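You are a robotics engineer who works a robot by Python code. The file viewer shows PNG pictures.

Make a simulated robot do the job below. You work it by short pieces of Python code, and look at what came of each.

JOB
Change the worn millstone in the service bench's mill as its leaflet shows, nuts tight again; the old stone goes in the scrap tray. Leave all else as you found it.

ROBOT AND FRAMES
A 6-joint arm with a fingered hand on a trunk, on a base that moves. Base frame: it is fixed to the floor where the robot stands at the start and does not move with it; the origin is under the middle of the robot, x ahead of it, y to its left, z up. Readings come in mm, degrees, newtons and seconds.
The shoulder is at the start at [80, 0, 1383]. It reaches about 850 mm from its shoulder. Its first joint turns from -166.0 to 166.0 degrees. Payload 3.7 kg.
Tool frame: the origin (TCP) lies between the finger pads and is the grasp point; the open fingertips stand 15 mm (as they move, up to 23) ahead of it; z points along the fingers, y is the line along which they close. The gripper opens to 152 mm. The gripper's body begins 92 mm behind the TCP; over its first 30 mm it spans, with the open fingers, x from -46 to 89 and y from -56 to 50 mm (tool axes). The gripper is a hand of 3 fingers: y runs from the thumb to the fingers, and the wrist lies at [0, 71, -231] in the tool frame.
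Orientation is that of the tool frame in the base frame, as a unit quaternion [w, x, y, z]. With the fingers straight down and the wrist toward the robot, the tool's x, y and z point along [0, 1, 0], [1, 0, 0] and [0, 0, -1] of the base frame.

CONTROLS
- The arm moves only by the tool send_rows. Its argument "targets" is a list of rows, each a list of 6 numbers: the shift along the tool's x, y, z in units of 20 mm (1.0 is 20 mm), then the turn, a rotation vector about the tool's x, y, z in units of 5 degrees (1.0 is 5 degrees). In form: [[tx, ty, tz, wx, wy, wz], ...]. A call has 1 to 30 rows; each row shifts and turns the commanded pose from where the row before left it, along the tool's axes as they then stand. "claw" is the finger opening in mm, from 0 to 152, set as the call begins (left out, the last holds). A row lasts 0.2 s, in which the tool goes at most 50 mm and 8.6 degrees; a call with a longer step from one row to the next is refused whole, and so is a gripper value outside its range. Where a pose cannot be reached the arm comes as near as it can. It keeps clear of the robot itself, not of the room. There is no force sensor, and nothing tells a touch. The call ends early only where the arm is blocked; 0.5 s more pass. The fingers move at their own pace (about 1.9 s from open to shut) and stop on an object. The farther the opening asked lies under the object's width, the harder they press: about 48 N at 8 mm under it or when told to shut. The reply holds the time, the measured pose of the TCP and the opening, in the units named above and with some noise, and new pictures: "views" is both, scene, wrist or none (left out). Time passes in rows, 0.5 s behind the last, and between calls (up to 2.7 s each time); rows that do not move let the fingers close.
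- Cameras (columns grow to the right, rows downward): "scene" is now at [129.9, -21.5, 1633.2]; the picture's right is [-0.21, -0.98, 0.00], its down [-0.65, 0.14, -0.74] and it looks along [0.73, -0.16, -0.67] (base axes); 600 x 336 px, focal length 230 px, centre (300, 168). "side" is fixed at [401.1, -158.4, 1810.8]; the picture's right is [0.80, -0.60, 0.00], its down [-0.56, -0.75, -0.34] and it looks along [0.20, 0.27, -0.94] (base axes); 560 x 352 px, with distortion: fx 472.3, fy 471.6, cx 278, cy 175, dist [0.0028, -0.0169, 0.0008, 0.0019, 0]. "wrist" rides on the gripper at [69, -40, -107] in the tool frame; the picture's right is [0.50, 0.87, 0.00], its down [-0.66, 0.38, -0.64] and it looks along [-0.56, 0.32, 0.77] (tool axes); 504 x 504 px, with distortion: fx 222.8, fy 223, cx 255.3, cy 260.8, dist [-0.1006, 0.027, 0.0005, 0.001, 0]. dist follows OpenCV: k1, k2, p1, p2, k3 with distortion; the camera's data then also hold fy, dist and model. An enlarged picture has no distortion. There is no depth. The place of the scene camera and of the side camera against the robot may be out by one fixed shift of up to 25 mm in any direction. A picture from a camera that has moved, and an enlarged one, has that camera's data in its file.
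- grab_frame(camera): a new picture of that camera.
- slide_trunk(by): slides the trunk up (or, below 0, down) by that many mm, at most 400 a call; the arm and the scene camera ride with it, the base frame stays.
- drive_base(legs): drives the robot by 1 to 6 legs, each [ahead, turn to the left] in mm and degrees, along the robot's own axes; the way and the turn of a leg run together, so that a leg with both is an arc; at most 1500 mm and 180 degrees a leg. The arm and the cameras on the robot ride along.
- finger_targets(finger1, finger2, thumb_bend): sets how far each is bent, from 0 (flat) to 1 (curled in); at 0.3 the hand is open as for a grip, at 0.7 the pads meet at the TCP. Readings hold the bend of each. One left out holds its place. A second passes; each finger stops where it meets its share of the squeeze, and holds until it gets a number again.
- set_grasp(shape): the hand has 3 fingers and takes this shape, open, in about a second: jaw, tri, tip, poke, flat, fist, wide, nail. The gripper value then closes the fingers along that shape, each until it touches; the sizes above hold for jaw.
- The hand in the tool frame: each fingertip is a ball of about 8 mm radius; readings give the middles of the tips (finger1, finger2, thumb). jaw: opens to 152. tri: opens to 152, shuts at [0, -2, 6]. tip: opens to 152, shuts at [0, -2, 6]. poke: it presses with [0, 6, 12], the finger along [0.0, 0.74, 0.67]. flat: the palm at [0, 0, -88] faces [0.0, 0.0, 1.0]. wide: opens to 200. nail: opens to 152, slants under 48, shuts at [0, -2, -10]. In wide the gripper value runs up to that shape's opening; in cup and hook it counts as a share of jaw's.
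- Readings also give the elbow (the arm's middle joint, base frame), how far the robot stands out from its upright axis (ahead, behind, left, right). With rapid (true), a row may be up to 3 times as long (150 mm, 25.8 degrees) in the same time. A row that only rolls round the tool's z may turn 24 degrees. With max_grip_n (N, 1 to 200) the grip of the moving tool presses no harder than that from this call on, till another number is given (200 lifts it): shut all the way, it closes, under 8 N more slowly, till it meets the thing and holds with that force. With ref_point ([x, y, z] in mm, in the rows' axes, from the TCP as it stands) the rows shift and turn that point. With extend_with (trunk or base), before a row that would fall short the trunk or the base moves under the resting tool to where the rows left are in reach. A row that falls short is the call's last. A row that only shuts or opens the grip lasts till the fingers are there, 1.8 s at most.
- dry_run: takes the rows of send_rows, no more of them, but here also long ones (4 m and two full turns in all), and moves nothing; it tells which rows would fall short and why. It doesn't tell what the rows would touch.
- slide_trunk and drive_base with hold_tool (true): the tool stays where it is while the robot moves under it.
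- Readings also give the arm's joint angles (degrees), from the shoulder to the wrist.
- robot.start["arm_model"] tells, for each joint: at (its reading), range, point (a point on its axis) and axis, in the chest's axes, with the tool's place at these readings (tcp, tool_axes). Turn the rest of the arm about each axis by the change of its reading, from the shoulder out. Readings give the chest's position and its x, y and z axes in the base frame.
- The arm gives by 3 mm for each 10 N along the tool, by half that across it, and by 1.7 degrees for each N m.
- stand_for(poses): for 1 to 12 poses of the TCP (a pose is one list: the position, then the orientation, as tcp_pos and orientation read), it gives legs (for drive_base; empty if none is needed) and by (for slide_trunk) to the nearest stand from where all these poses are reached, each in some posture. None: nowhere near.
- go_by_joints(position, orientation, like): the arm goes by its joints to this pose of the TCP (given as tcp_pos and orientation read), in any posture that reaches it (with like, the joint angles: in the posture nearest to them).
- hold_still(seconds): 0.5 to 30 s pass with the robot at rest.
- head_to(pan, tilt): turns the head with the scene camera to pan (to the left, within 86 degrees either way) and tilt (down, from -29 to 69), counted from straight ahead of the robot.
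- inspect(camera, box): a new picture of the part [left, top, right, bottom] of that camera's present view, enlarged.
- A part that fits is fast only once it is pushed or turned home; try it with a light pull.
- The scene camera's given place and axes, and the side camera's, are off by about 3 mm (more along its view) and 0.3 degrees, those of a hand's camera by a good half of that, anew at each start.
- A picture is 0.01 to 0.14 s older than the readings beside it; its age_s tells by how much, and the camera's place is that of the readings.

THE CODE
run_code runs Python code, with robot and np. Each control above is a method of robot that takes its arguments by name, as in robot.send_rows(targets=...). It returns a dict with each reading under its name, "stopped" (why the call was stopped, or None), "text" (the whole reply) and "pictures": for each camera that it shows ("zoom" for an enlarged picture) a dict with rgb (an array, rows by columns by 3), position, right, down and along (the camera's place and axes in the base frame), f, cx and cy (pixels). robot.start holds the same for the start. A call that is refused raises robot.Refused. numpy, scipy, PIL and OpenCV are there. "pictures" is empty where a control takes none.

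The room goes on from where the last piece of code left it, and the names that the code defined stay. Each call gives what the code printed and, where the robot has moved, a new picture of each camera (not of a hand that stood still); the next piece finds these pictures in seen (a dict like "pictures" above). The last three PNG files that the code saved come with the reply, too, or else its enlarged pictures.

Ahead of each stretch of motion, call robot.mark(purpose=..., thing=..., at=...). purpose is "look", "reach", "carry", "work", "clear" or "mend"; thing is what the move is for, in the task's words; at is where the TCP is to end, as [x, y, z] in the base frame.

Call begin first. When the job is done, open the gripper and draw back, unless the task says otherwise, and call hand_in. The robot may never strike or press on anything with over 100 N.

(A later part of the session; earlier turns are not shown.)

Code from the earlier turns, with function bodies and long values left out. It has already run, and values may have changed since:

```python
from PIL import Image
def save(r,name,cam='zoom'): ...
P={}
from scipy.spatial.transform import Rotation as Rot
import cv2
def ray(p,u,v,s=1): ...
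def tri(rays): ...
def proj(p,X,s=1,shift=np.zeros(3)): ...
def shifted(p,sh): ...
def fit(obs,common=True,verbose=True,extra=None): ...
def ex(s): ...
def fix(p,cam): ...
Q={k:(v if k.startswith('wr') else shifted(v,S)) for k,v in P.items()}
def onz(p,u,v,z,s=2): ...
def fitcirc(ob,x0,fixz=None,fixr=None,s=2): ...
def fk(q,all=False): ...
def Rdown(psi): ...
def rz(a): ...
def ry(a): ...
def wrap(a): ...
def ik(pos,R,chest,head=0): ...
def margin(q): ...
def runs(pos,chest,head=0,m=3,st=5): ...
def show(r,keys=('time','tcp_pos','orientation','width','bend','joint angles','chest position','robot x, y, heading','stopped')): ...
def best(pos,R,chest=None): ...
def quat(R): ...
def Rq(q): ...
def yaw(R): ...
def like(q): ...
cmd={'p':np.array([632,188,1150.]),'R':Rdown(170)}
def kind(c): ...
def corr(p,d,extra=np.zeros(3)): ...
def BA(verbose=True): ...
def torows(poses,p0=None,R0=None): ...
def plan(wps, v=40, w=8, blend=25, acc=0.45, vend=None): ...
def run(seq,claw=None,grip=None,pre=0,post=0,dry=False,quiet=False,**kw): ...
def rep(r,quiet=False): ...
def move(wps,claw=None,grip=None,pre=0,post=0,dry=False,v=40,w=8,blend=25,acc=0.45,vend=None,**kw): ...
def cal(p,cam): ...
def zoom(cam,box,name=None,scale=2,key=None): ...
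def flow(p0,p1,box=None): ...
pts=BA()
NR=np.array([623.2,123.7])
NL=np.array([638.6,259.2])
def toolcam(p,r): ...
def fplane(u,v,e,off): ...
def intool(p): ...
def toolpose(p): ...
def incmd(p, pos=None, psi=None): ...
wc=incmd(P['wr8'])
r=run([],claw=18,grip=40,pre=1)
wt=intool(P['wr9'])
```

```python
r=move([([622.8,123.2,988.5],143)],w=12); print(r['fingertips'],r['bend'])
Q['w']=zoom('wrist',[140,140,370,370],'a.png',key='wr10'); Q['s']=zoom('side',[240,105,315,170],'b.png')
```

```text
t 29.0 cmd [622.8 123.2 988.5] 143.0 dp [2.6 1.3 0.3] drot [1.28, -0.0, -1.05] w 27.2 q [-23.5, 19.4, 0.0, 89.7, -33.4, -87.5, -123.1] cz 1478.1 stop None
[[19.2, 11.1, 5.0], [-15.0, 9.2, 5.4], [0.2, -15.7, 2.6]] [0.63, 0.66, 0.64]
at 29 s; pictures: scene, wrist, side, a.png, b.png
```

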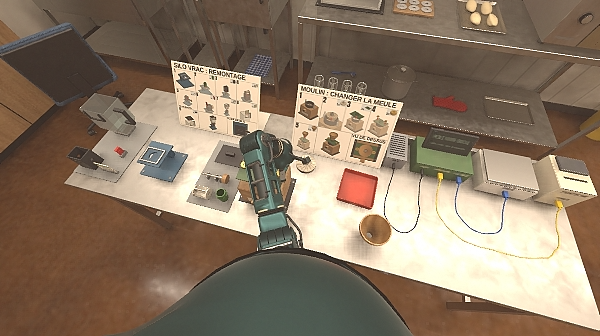

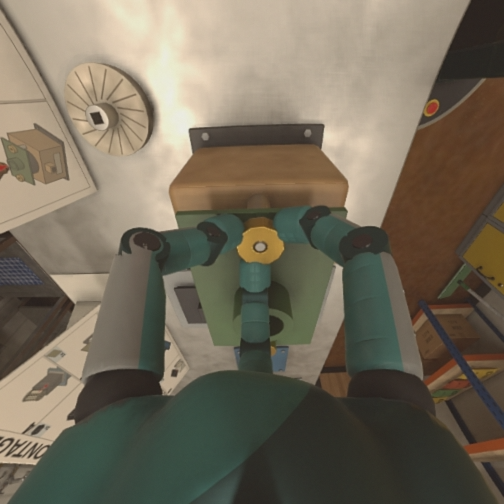

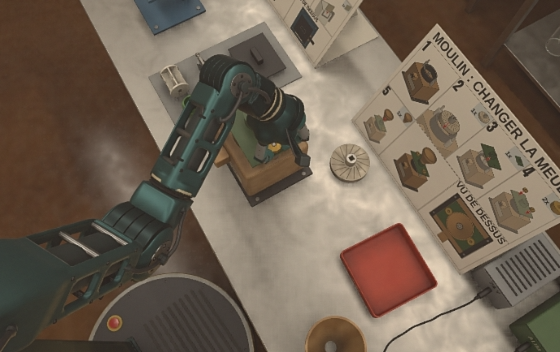

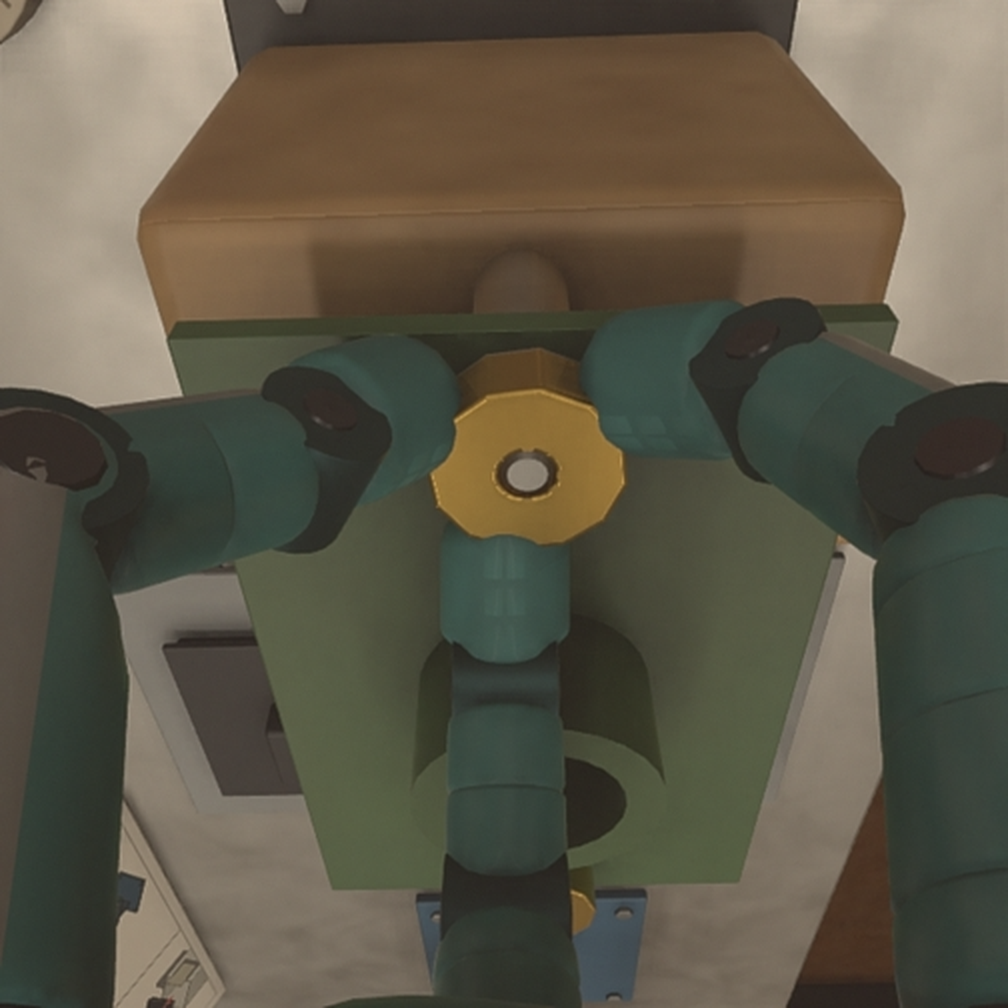

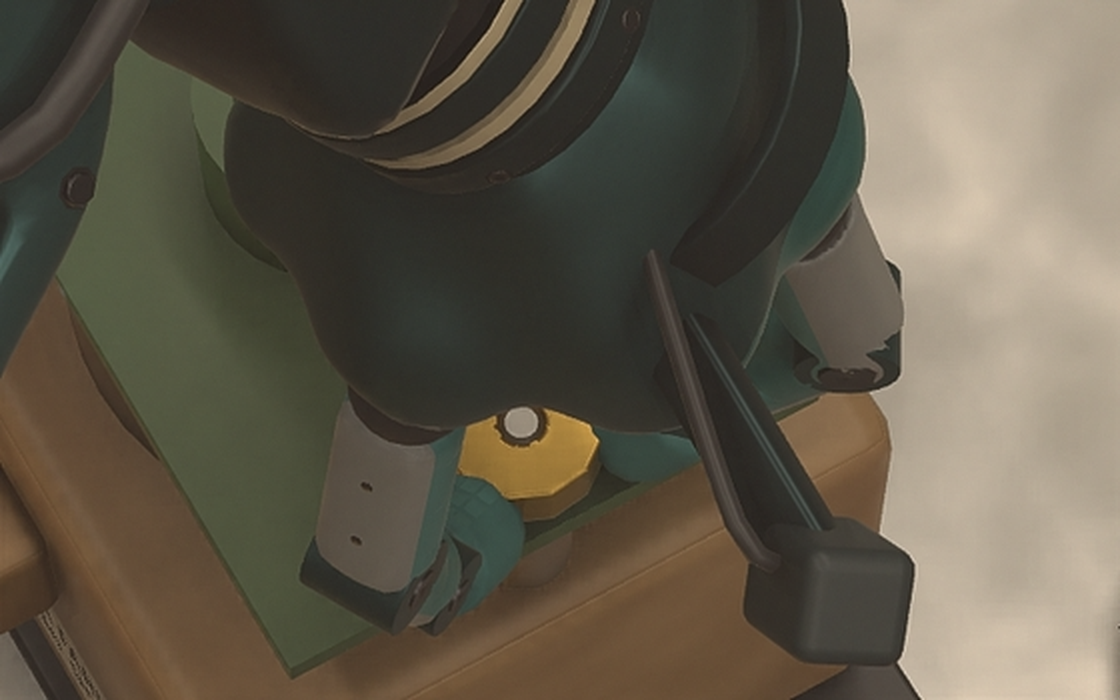

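```python
Q['w']=zoom('wrist',[230,215,290,275],'a.png',key='wr11')
Q['s']=zoom('side',[260,132,290,156],'b.png')
Q['c']=zoom('scene',[250,150,310,190],'c.png')
```

```text
at 29 s; pictures: a.png, b.png, c.png
```

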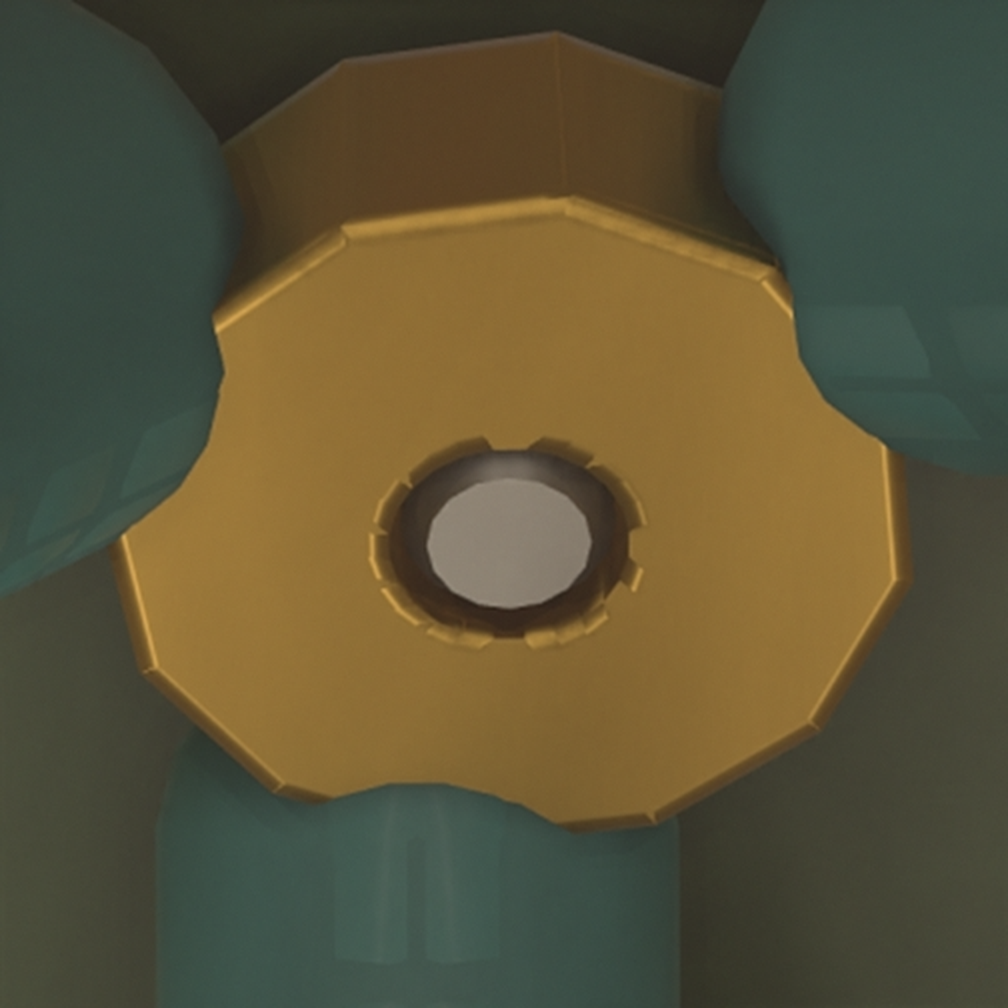

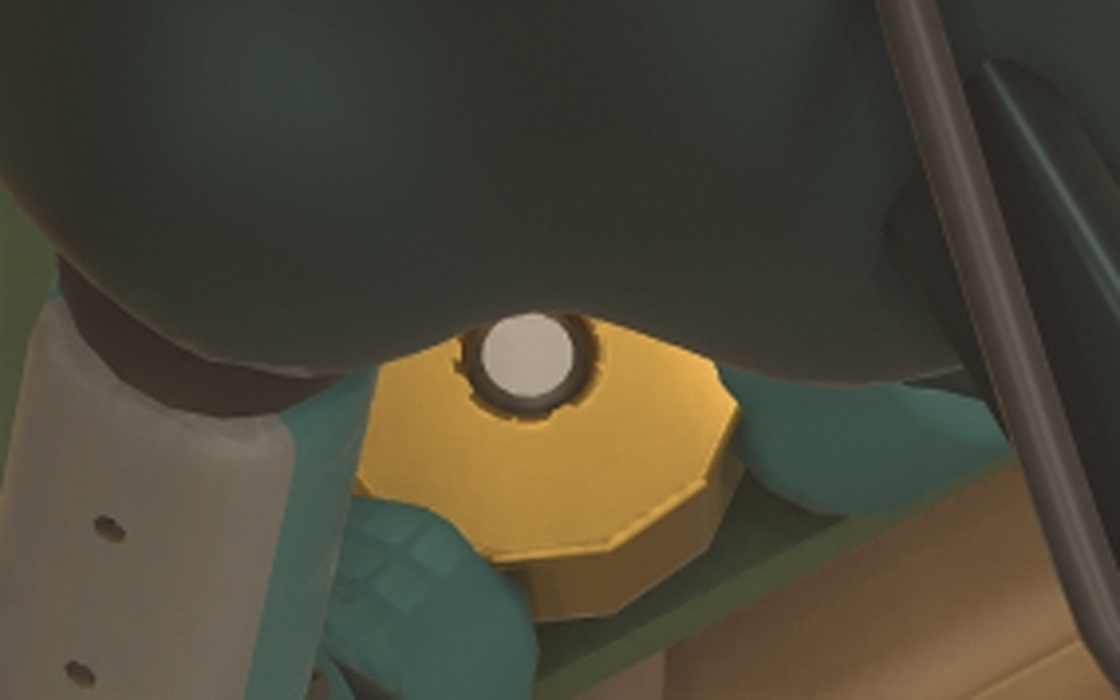

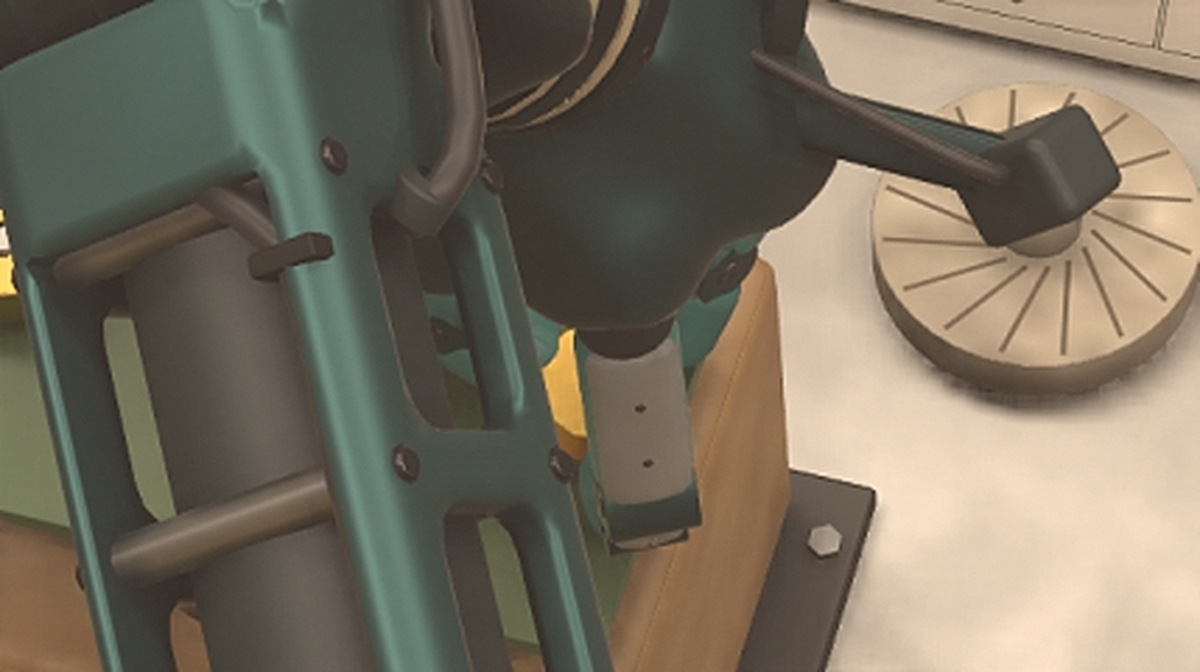

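```python
r=move([([623,123.2,988.7],186)],w=12); print(r['fingertips'],r['bend'])
Q['w']=zoom('wrist',[230,215,290,275],'a.png',key='wr12'); Q['s']=zoom('side',[240,105,315,170],'b.png')
```

```text
t 30.5 cmd [623.  123.2 988.7] 186.0 dp [-0.3  2.6  0. ] drot [0.19, -0.48, 0.0] w 27.2 q [-18.1, 14.0, 0.0, 97.5, -8.1, -71.8, -168.1] cz 1478.1 stop None
[[19.2, 11.1, 5.0], [-15.3, 9.2, 4.1], [0.0, -16.4, 4.5]] [0.63, 0.66, 0.64]
at 30 s; pictures: scene, wrist, side, a.png, b.png
```

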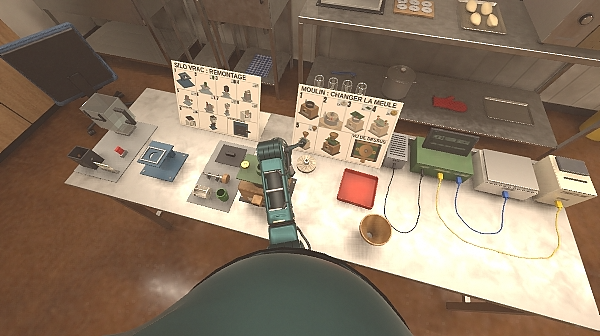

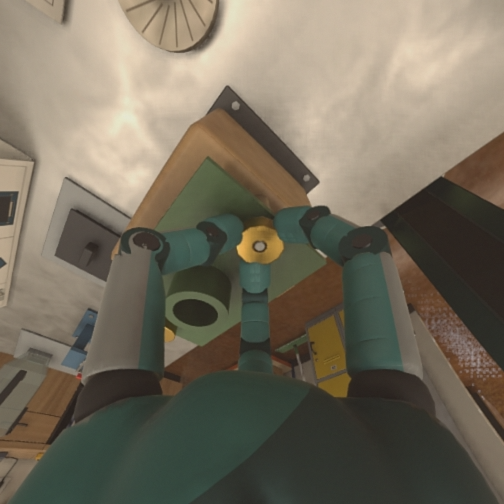

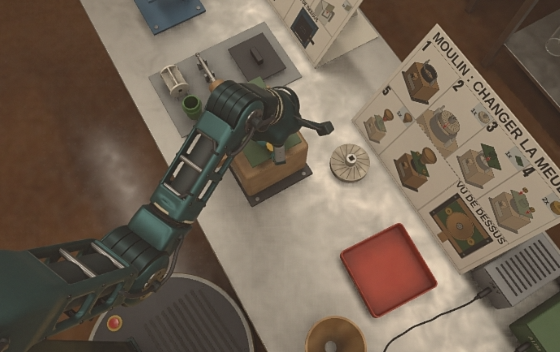

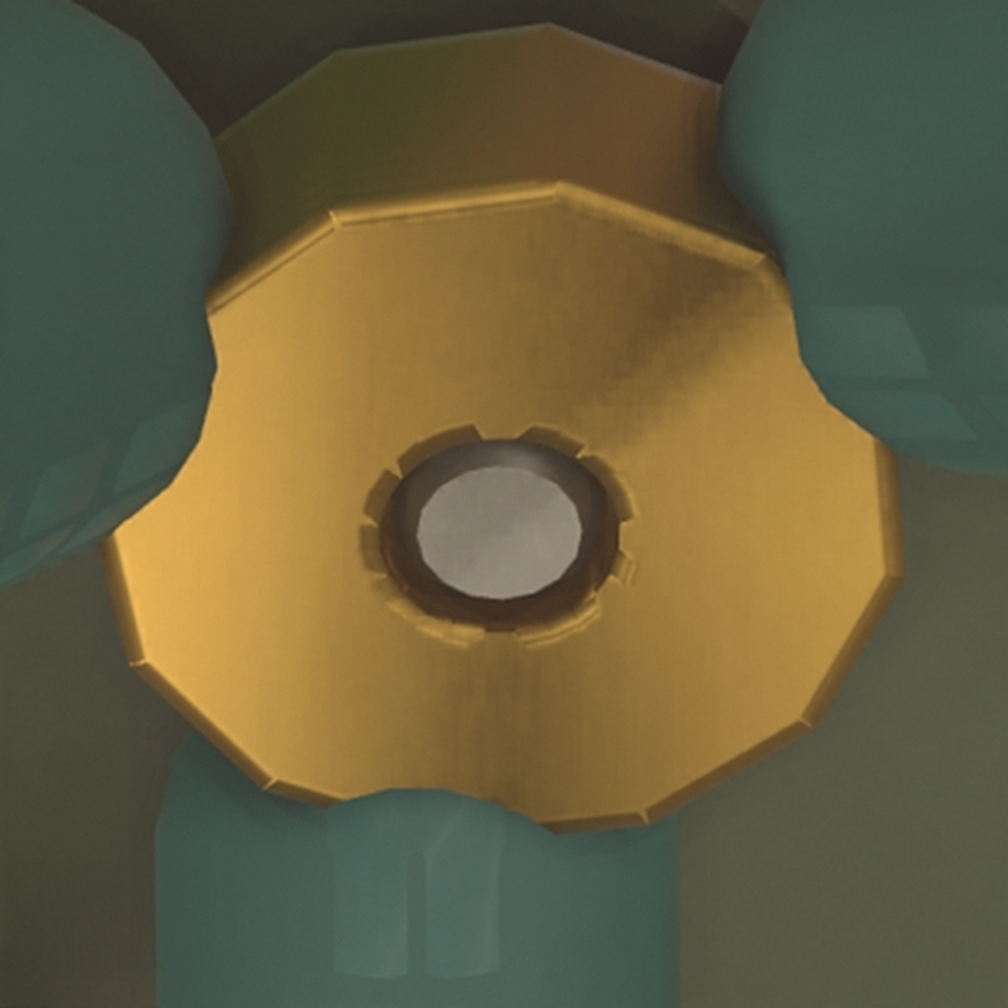

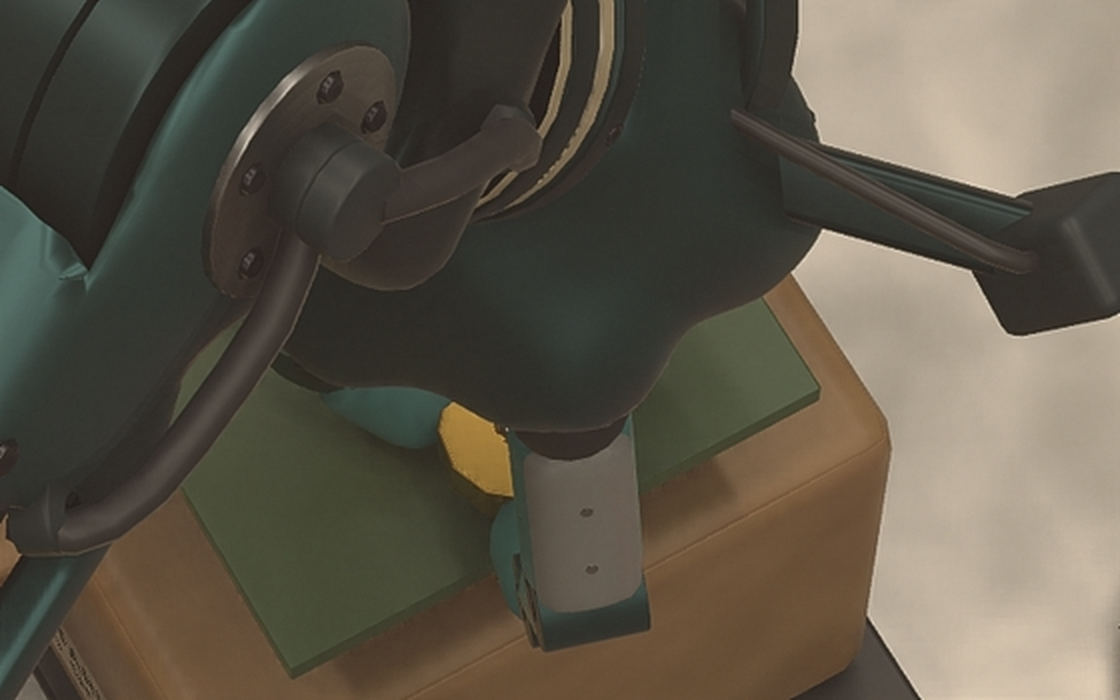

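```python
def nutfit(p,V,stud,R=14.3):
    wt=intool(p)
    c,e=fitcirc([(wt,V)],[0,0,5,R],fixr=R)
    o,d=ray(wt,*stud,2); t=((c[:2]-o[:2])@d[:2])/(d[:2]@d[:2]); X=o+t*d
    with np.printoptions(precision=2): print('nut',c,round(e,2),'stud above nut top',round(c[2]-X[2],2))
nutfit(P['wr7'],[(403,277),(573,275),(720,352),(797,482),(712,742),(575,807),(290,750),(200,635),(190,493),(260,358)],(493.5,558))
nutfit(P['wr11'],[(348,238),(566,210),(763,281),(893,578),(810,724),(650,814),(285,786),(157,667)],(509,543))
nutfit(P['wr12'],[(338,226),(556,195),(757,265),(885,571),(803,718),(643,812),(277,778),(147,660)],(499.5,532.5))
```

```text
nut [ 3.1  -0.75 28.76 14.3 ] 0.07 stud above nut top -0.01
nut [ 1.89  2.13  0.62 14.3 ] 0.04 stud above nut top -0.11
nut [ 2.67  1.34 -0.23 14.3 ] 0.07 stud above nut top -0.17
at 30 s; pictures: none, as the robot has not moved
```

```python
TA=-np.array([.5,.866,0])
def Rp(psi,tau=0): return Rdown(psi)@Rot.from_rotvec(TA*np.radians(tau)).as_matrix()
cmd['tau']=0.
def cur(): return np.r_[cmd['p'],cmd['psi'],cmd['tau']]
def v5(w): return np.r_[np.array(w[0],float),w[1],w[2] if len(w)>2 else 0.]
def plan(wps,v=40,w=8,blend=25,acc=0.45,vend=None,start=None):
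    pts_=[cur() if start is None else start]+[v5(x) for x in wps]
    dense=[pts_[0]]
    L=lambda d:max(np.linalg.norm(d[:3]),np.hypot(d[3],d[4])*0.5,1e-6)
    for i in range(1,len(pts_)):
        b=pts_[i]
        if i<len(pts_)-1:
            a,c=pts_[i-1],pts_[i+1]
            s=b+(a-b)*min(blend/L(b-a),.5); e=b+(c-b)*min(blend/L(c-b),.5)
            for t in np.linspace(0,1,12): dense.append((1-t)**2*s+2*t*(1-t)*b+t*t*e)
        else: dense.append(b)
    dense=np.array(dense); dl=np.diff(dense,axis=0)
    cost=np.maximum(np.linalg.norm(dl[:,:3],axis=1)/v,np.hypot(dl[:,3],dl[:,4])/w); cum=np.r_[0,np.cumsum(cost+1e-9)]; tot=cum[-1]
    n=1
    while True:
        k=np.arange(n); st=np.minimum(1,np.minimum((k+1)*acc,(n-k)*(acc if vend is None else vend)))
        if st.sum()>=tot-1e-6: break
        n+=1
    s=np.cumsum(st)/st.sum()*tot
    return [np.array([np.interp(x,cum,dense[:,j]) for j in range(5)]) for x in s]
def run(seq,claw=None,grip=None,pre=0,post=0,dry=False,quiet=False,**kw):
    seq=[cur()]*pre+list(seq); seq=seq+[seq[-1] if seq else cur()]*post
    rows=torows([(s[:3],Rp(s[3],s[4])) for s in seq])
    if dry:
        print(len(rows),robot.dry_run(targets=rows)['text']); return
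    assert len(rows)<=30,len(rows)
    a=dict(targets=rows,**kw)
    if claw is not None: a['claw']=claw
    if grip is not None: a['max_grip_n']=grip
    r=robot.send_rows(**a)
    cmd['p']=seq[-1][:3].copy(); cmd['psi']=seq[-1][3]; cmd['tau']=seq[-1][4]; cmd['R']=Rp(cmd['psi'],cmd['tau']); cmd['r']=r
    rep(r,quiet)
    if r['stopped']: raise RuntimeError(r['text'])
    return r
print((Rp(143,5)@np.array([[-18,10.5,0],[18,10.5,0],[0,-21,0]]).T)[2])
for N,tau in ((NR,5),(NR,0),(NL,0),(NL,5)):
    for z in (987,1000):
        ok=[p for p in range(0,220) if best([*N,z],Rp(p,tau)) and best([*N,z],Rp(p,tau))[1]>1.5 and best([*N,z],Rp(p,tau))[0][5]<0]
        print(N,tau,z,ok[0],ok[-1],len(ok))
```

```text
[ 1.8 -0.9 -0.9]
[623.2 123.7] 5 987 89 186 98
[623.2 123.7] 5 1000 93 186 94
[623.2 123.7] 0 987 91 187 97
[623.2 123.7] 0 1000 96 187 92
[638.6 259.2] 0 987 93 202 110
[638.6 259.2] 0 1000 87 202 116
[638.6 259.2] 5 987 71 201 131
[638.6 259.2] 5 1000 64 201 138
at 30 s; pictures: none, as the robot has not moved
```

```python
NR=np.array([622.4,123.5])
def back(N,z,p0,p1,tau,lift=17,claw=39):
    s=np.sign(p1-p0); t0=cmd['tau']
    seq=plan([([*N,z+lift],p0+s*14,(t0+tau)/2),([*N,z+lift],p1-s*14,tau),([*N,z],p1,tau)],v=14,w=8.3,blend=6,acc=0.6)
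    return run(seq,claw=claw,pre=1)
r=back(NR,987.8,186,95,5); print(r['fingertips'])
Q['w']=zoom('wrist',[225,210,290,275],'a.png',key='wr13'); Q['s']=zoom('side',[250,125,300,165],'b.png')
```

```text
t 34.4 cmd [622.4 123.5 987.8] 95.0 dp [-0.5 -0.2  1.8] drot [-0.17, 0.2, -0.18] w 39.0 q [-24.3, 26.1, 0.0, 79.1, -39.5, -110.7, -81.5] cz 1478.9 stop None
[[22.7, 13.5, 6.3], [-24.2, 13.1, 5.5], [0.4, -27.4, 6.3]]
at 34 s; pictures: scene, wrist, side, a.png, b.png
```

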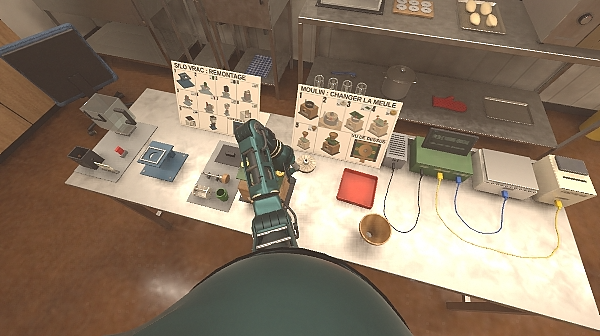

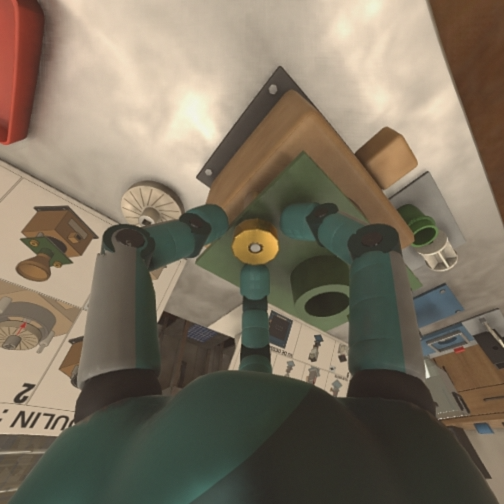

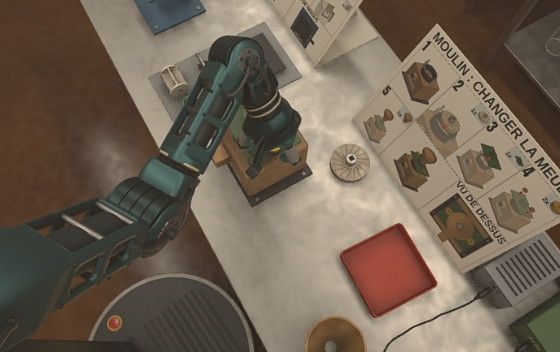

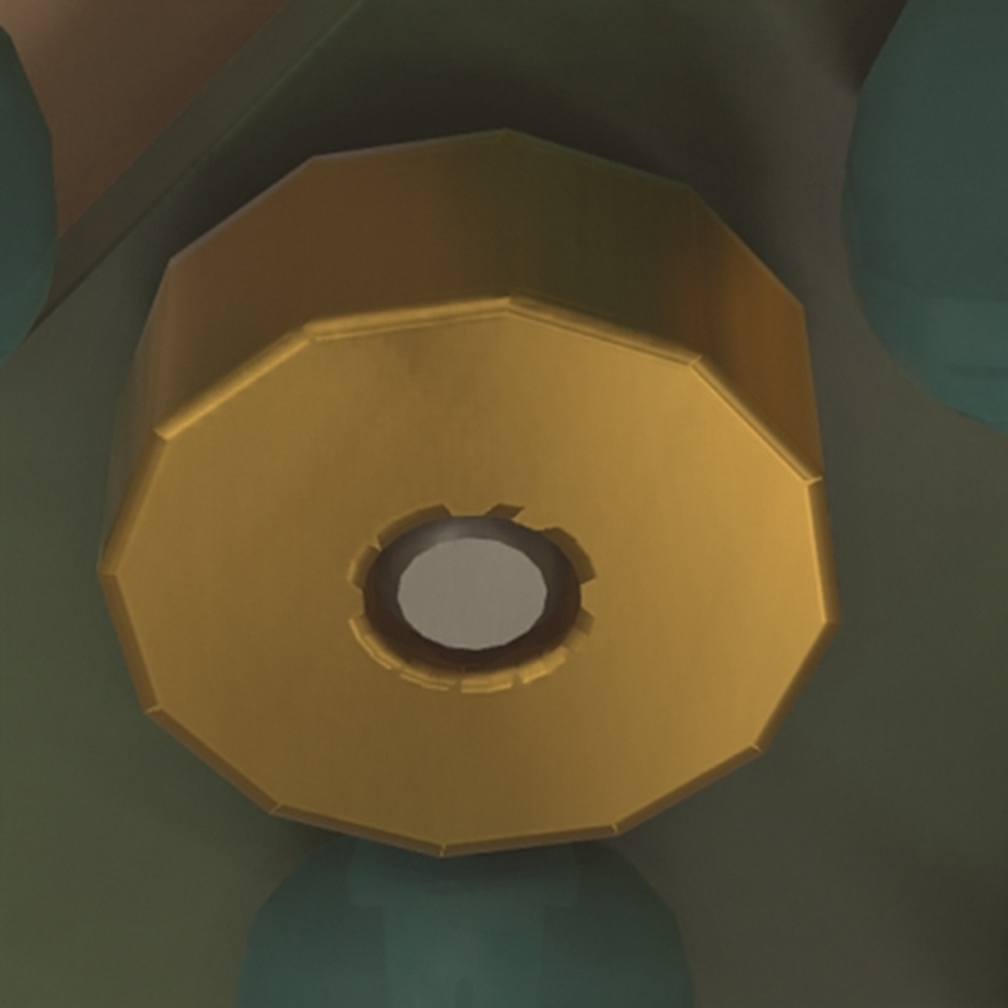

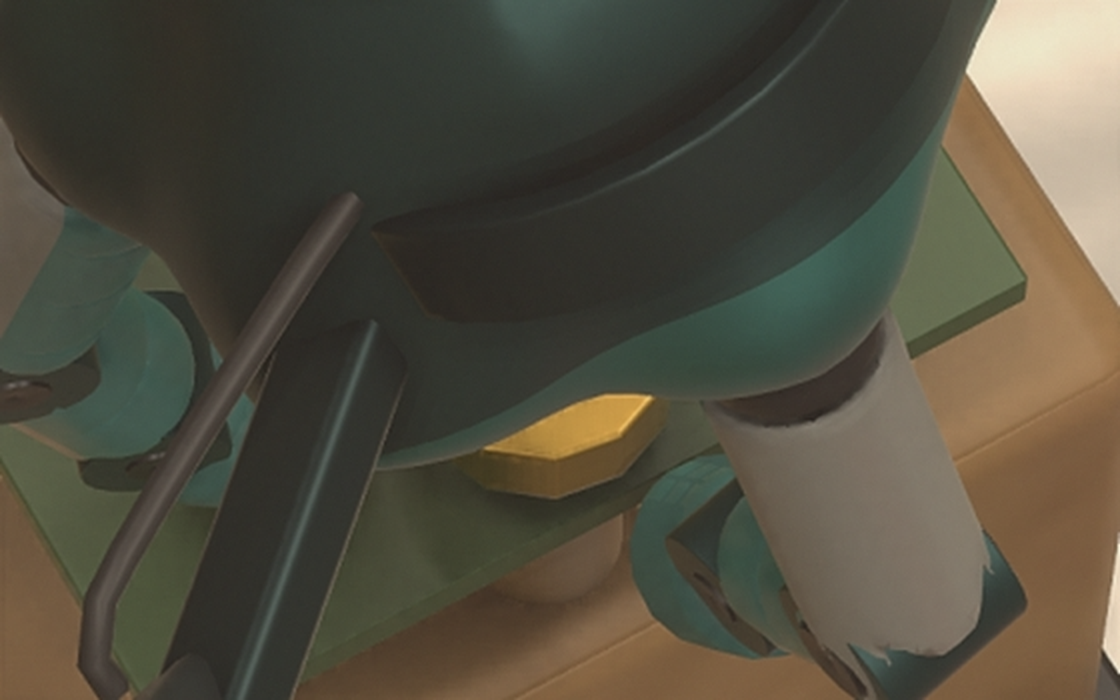

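```python
def stroke(N,z0,z1,p1,tau,grip=28,w=8.3):
    p0=cmd['psi']
    seq=plan([([*N,z0+(z1-z0)*.3],(p0+p1)/2,tau),([*N,z1],p1,tau)],v=10,w=w,acc=0.5)
    return run(seq,claw=18,grip=grip,pre=3)
r=stroke(NR,987.8,990.5,185,5); print(r['fingertips'])
Q['w']=zoom('wrist',[225,210,290,275],'a.png',key='wr14')
```

```text
t 38.5 cmd [622.4 123.5 990.5] 185.0 dp [ 0.   0.5 -1.6] drot [-0.08, 0.13, 0.36] w 25.6 q [-15.2, 15.4, 0.0, 96.2, -2.9, -74.0, -168.5] cz 1477.7 stop None
[[16.4, 9.7, 5.3], [-16.3, 8.6, 5.2], [-0.2, -17.6, 5.1]]
at 38 s; pictures: scene, wrist, side, a.png
```

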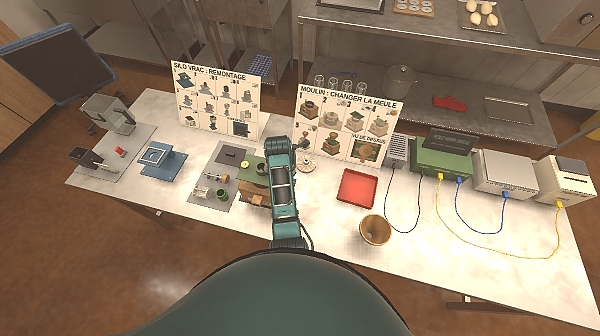

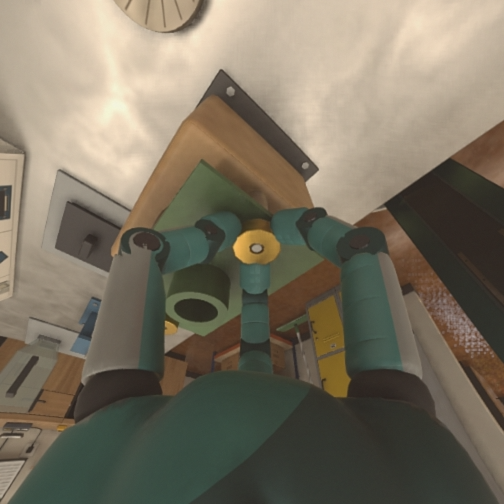

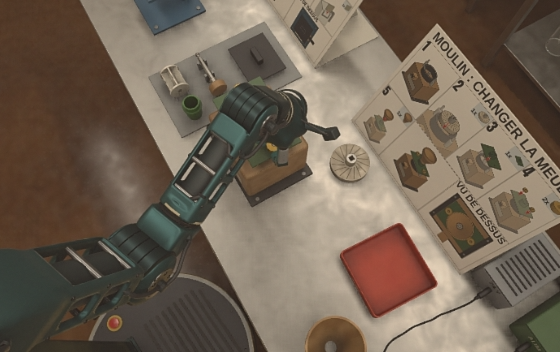

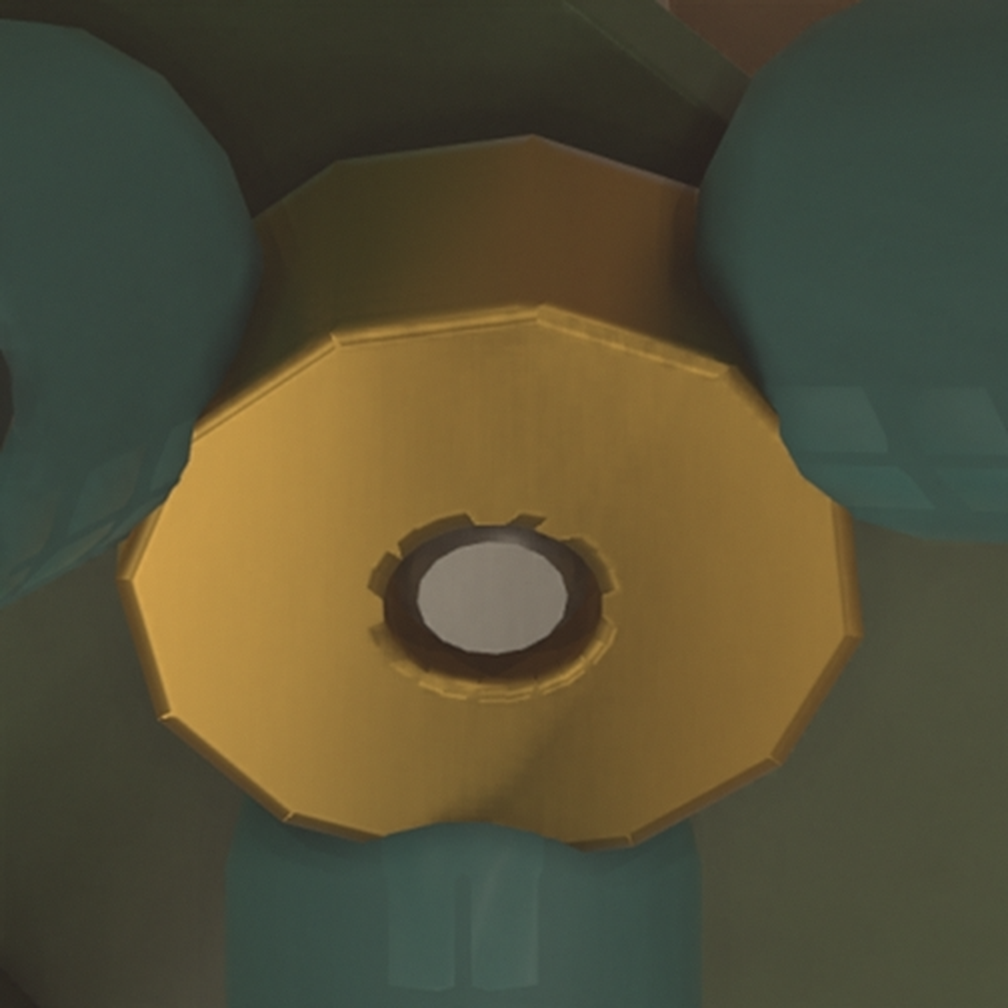

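```python
from scipy import ndimage as ndi
NB=[225,210,290,275]
def studoff(p):
    im=cv2.GaussianBlur(p['rgb'],(3,3),0); hsv=cv2.cvtColor(im,cv2.COLOR_RGB2HSV).astype(float)
    gold=(hsv[...,0]>14)&(hsv[...,0]<30)&(hsv[...,1]>110)&(hsv[...,2]>85)
    lab,n=ndi.label(gold); 
    if n==0: return None
    g=lab==(np.argmax(np.bincount(lab.ravel())[1:])+1)
    holes=ndi.binary_fill_holes(g)&~g; lab,n=ndi.label(holes)
    if n==0: return None
    h=lab==(np.argmax(np.bincount(lab.ravel())[1:])+1)
    st=h&(hsv[...,1]<70)&(hsv[...,2]>105); st=ndi.binary_opening(st,iterations=3)
    hc=np.array(ndi.center_of_mass(h))[::-1]
    sc_=np.array(ndi.center_of_mass(st))[::-1] if st.sum()>30 else np.array([np.nan,np.nan])
    return dict(hole=np.round(hc,1).tolist(),off=np.round(sc_-hc,1).tolist(),area=int(st.sum()))
for k in ('wr11','wr12','wr13','wr14'): print(k,studoff(P[k]))
shots=[]
def sheet(name='a.png',n=4):
    L=shots[-n:]; Image.fromarray(np.hstack([p['rgb'] for p in L])).save(name)
turnR=180
for i in range(2):
    back(NR,987.8,185,95,5)
    r=stroke(NR,987.8,990.8,185,5); turnR+=90
    p=zoom('wrist',NB); shots.append(p); so=studoff(p); print(turnR,so)
    if so is None or not so['off'][1]>-12: break
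sheet()
```

```text
wr11 {'hole': [254.2, 269.2], 'off': [-0.2, 0.3], 'area': 4288}
wr12 {'hole': [249.4, 265.6], 'off': [0.1, -0.6], 'area': 4345}
wr13 {'hole': [235.7, 295.7], 'off': [-0.2, 0.3], 'area': 3190}
wr14 {'hole': [245.7, 299.9], 'off': [-0.1, -1.9], 'area': 3198}
t 42.4 cmd [622.4 123.5 987.8] 95.0 dp [-1.7  0.6  1.3] drot [-0.27, 0.2, -0.41] w 39.7 q [-24.3, 26.1, 0.0, 78.8, -39.5, -110.7, -81.4] cz 1478.1 stop None
t 46.3 cmd [622.4 123.5 990.8] 185.0 dp [ 0.3  1.3 -1.4] drot [-0.23, -0.19, 0.27] w 29.2 q [-15.4, 15.1, 0.0, 96.4, -3.2, -73.8, -168.4] cz 1479.3 stop None
270 {'hole': [243.1, 303.7], 'off': [-0.6, -4.6], 'area': 3305}
t 50.0 cmd [622.4 123.5 987.8] 95.0 dp [ 0.3 -0.9  1.1] drot [-0.27, -0.15, -0.08] w 40.3 q [-24.3, 25.9, 0.0, 79.3, -39.6, -110.4, -81.5] cz 1477.9 stop None
t 53.9 cmd [622.4 123.5 990.8] 185.0 dp [ 1.4  2.  -1.9] drot [-0.08, 0.14, 0.28] w 29.6 q [-15.3, 15.4, 0.0, 96.2, -2.9, -74.1, -168.6] cz 1479.0 stop None
360 {'hole': [244.9, 294.5], 'off': [-0.4, -5.5], 'area': 3231}
at 54 s; pictures: scene, wrist, side, a.png
```

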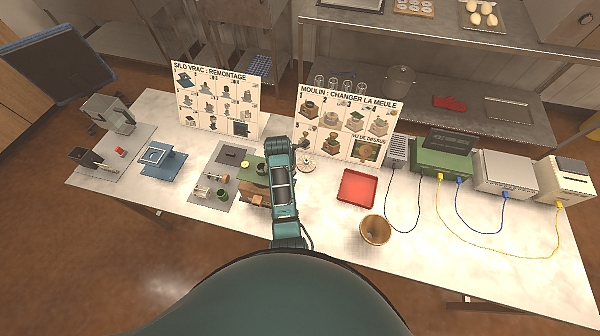

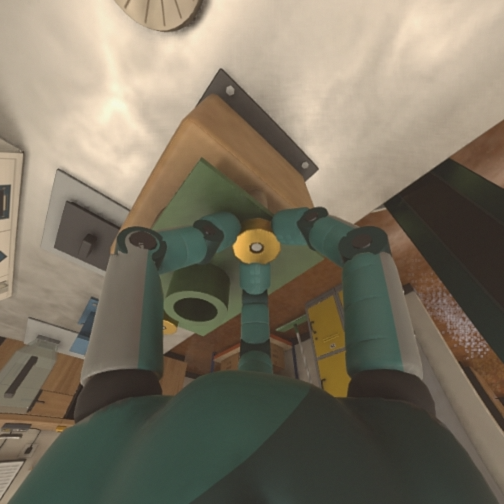

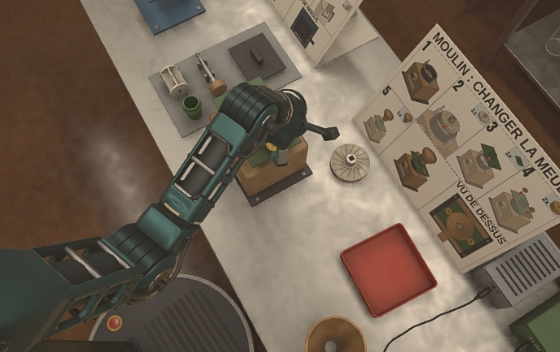

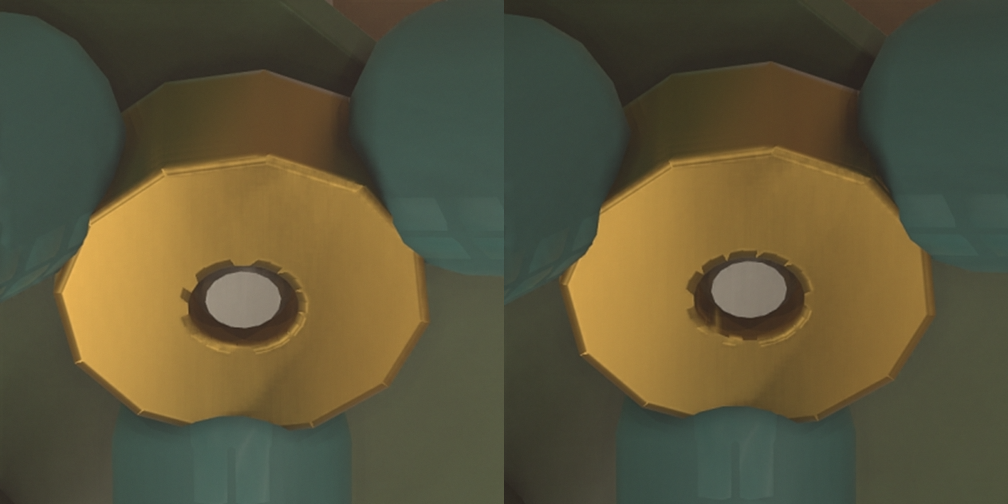

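```python
def back(N,z,p0,p1,tau,lift=18,claw=39,w=13):
    s=np.sign(p1-p0); t0=cmd['tau']
    seq=plan([([*N,z+lift],p0+s*12,(t0+tau)/2),([*N,z+lift],p1-s*12,tau),([*N,z],p1,tau)],v=14,w=w,blend=6,acc=0.6)
    return run(seq,claw=claw,pre=1,rapid=True,quiet=True)
def stroke(N,z0,z1,p1,tau,grip=28,w=13,quiet=False):
    p0=cmd['psi']
    seq=plan([([*N,z0+(z1-z0)*.3],(p0+p1)/2,tau),([*N,z1],p1,tau)],v=10,w=w,acc=0.5)
    return run(seq,claw=18,grip=grip,pre=2,rapid=True,quiet=quiet)
last=-5.5
for i in range(4):
    z=987.8+turnR/360*0.7
    back(NR,z,185,95,5)
    r=stroke(NR,z,z+3,185,5); turnR+=90
    p=zoom('wrist',NB); shots.append(p); so=studoff(p); print(turnR,so)
    if so is None or not so['off'][1]>last-5: break
    last=so['off'][1]
sheet()
```

```text
t 60.0 cmd [622.4 123.5 991.5] 185.0 dp [ 0.5 -0.4 -1.3] drot [-0.0, 0.06, 0.19] w 23.7 q [-15.2, 15.3, 0.0, 96.4, -2.8, -74.1, -168.5] cz 1478.2 stop None
450 {'hole': [247.0, 301.0], 'off': [0.1, -8.4], 'area': 3196}
t 66.2 cmd [622.4 123.5 991.7] 185.0 dp [-0.1  0.5 -2.4] drot [-0.25, 0.13, 0.2] w 28.4 q [-15.3, 15.5, 0.0, 96.1, -3.1, -74.2, -168.6] cz 1478.4 stop None
540 {'hole': [244.7, 303.5], 'off': [-0.3, -11.0], 'area': 3164}
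t 72.5 cmd [622.4 123.5 991.8] 185.0 dp [ 1.4  1.  -3.3] drot [-0.24, -0.02, 0.03] w 27.8 q [-15.3, 15.3, 0.0, 96.4, -3.2, -74.0, -168.3] cz 1478.0 stop None
630 {'hole': [253.1, 311.4], 'off': [-0.9, -13.1], 'area': 2992}
t 78.6 cmd [622.4 123.5 992. ] 185.0 dp [ 0.9  1.  -1.6] drot [-0.49, 0.2, 0.29] w 29.2 q [-15.3, 15.5, 0.0, 96.4, -3.2, -74.4, -168.5] cz 1477.8 stop None
720 {'hole': [249.8, 298.8], 'off': [-0.7, -14.3], 'area': 2801}
at 79 s; pictures: scene, wrist, side
```

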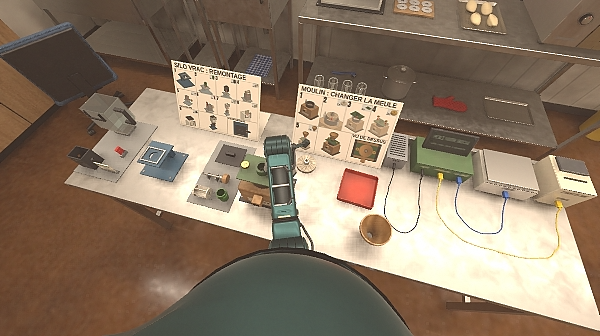

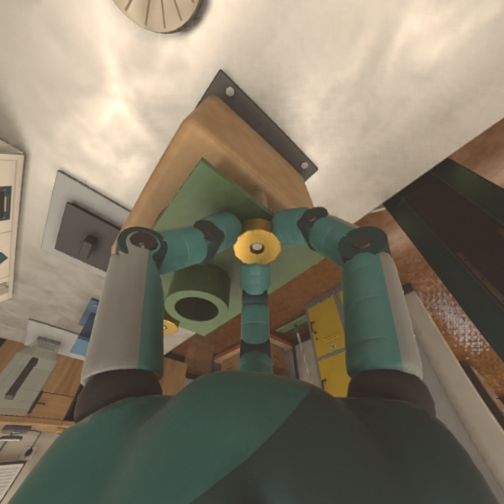

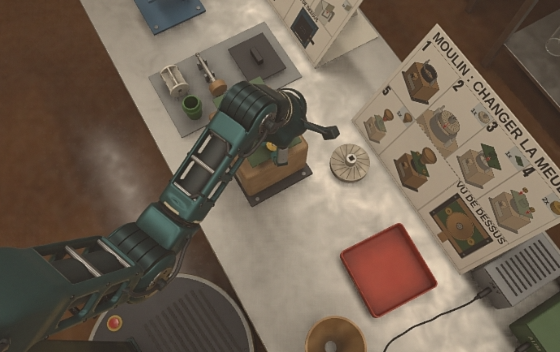

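```python
def studedge(p):
    im=cv2.GaussianBlur(p['rgb'],(3,3),0); hsv=cv2.cvtColor(im,cv2.COLOR_RGB2HSV).astype(float)
    gold=(hsv[...,0]>14)&(hsv[...,0]<30)&(hsv[...,1]>110)&(hsv[...,2]>85)
    lab,n=ndi.label(gold); g=lab==(np.argmax(np.bincount(lab.ravel())[1:])+1)
    holes=ndi.binary_fill_holes(g)&~g; lab,n=ndi.label(holes)
    h=lab==(np.argmax(np.bincount(lab.ravel())[1:])+1)
    st=ndi.binary_opening(h&(hsv[...,1]<75)&(hsv[...,2]>90),iterations=2)
    if st.sum()<20: return np.nan
    cx=int(round(ndi.center_of_mass(st)[1])); cols=range(cx-5,cx+6)
    bot=np.mean([np.max(np.nonzero(st[:,c])[0]) for c in cols if st[:,c].any()]); top=np.mean([np.min(np.nonzero(h[:,c])[0]) for c in cols])
    return round(bot-top,1)
print([studedge(p) for p in [P['wr13'],P['wr14']]+shots])
Image.fromarray(np.vstack([np.hstack([p['rgb'] for p in shots[-4:-2]]),np.hstack([p['rgb'] for p in shots[-2:]])])).save('b.png')
Q['s']=zoom('side',[255,130,295,162],'c.png')
```

```text
[np.float64(64.8), np.float64(62.7), np.float64(60.8), np.float64(63.8), np.float64(55.1), np.float64(53.7), np.float64(50.1), np.float64(53.0)]
at 79 s; pictures: b.png, c.png
```

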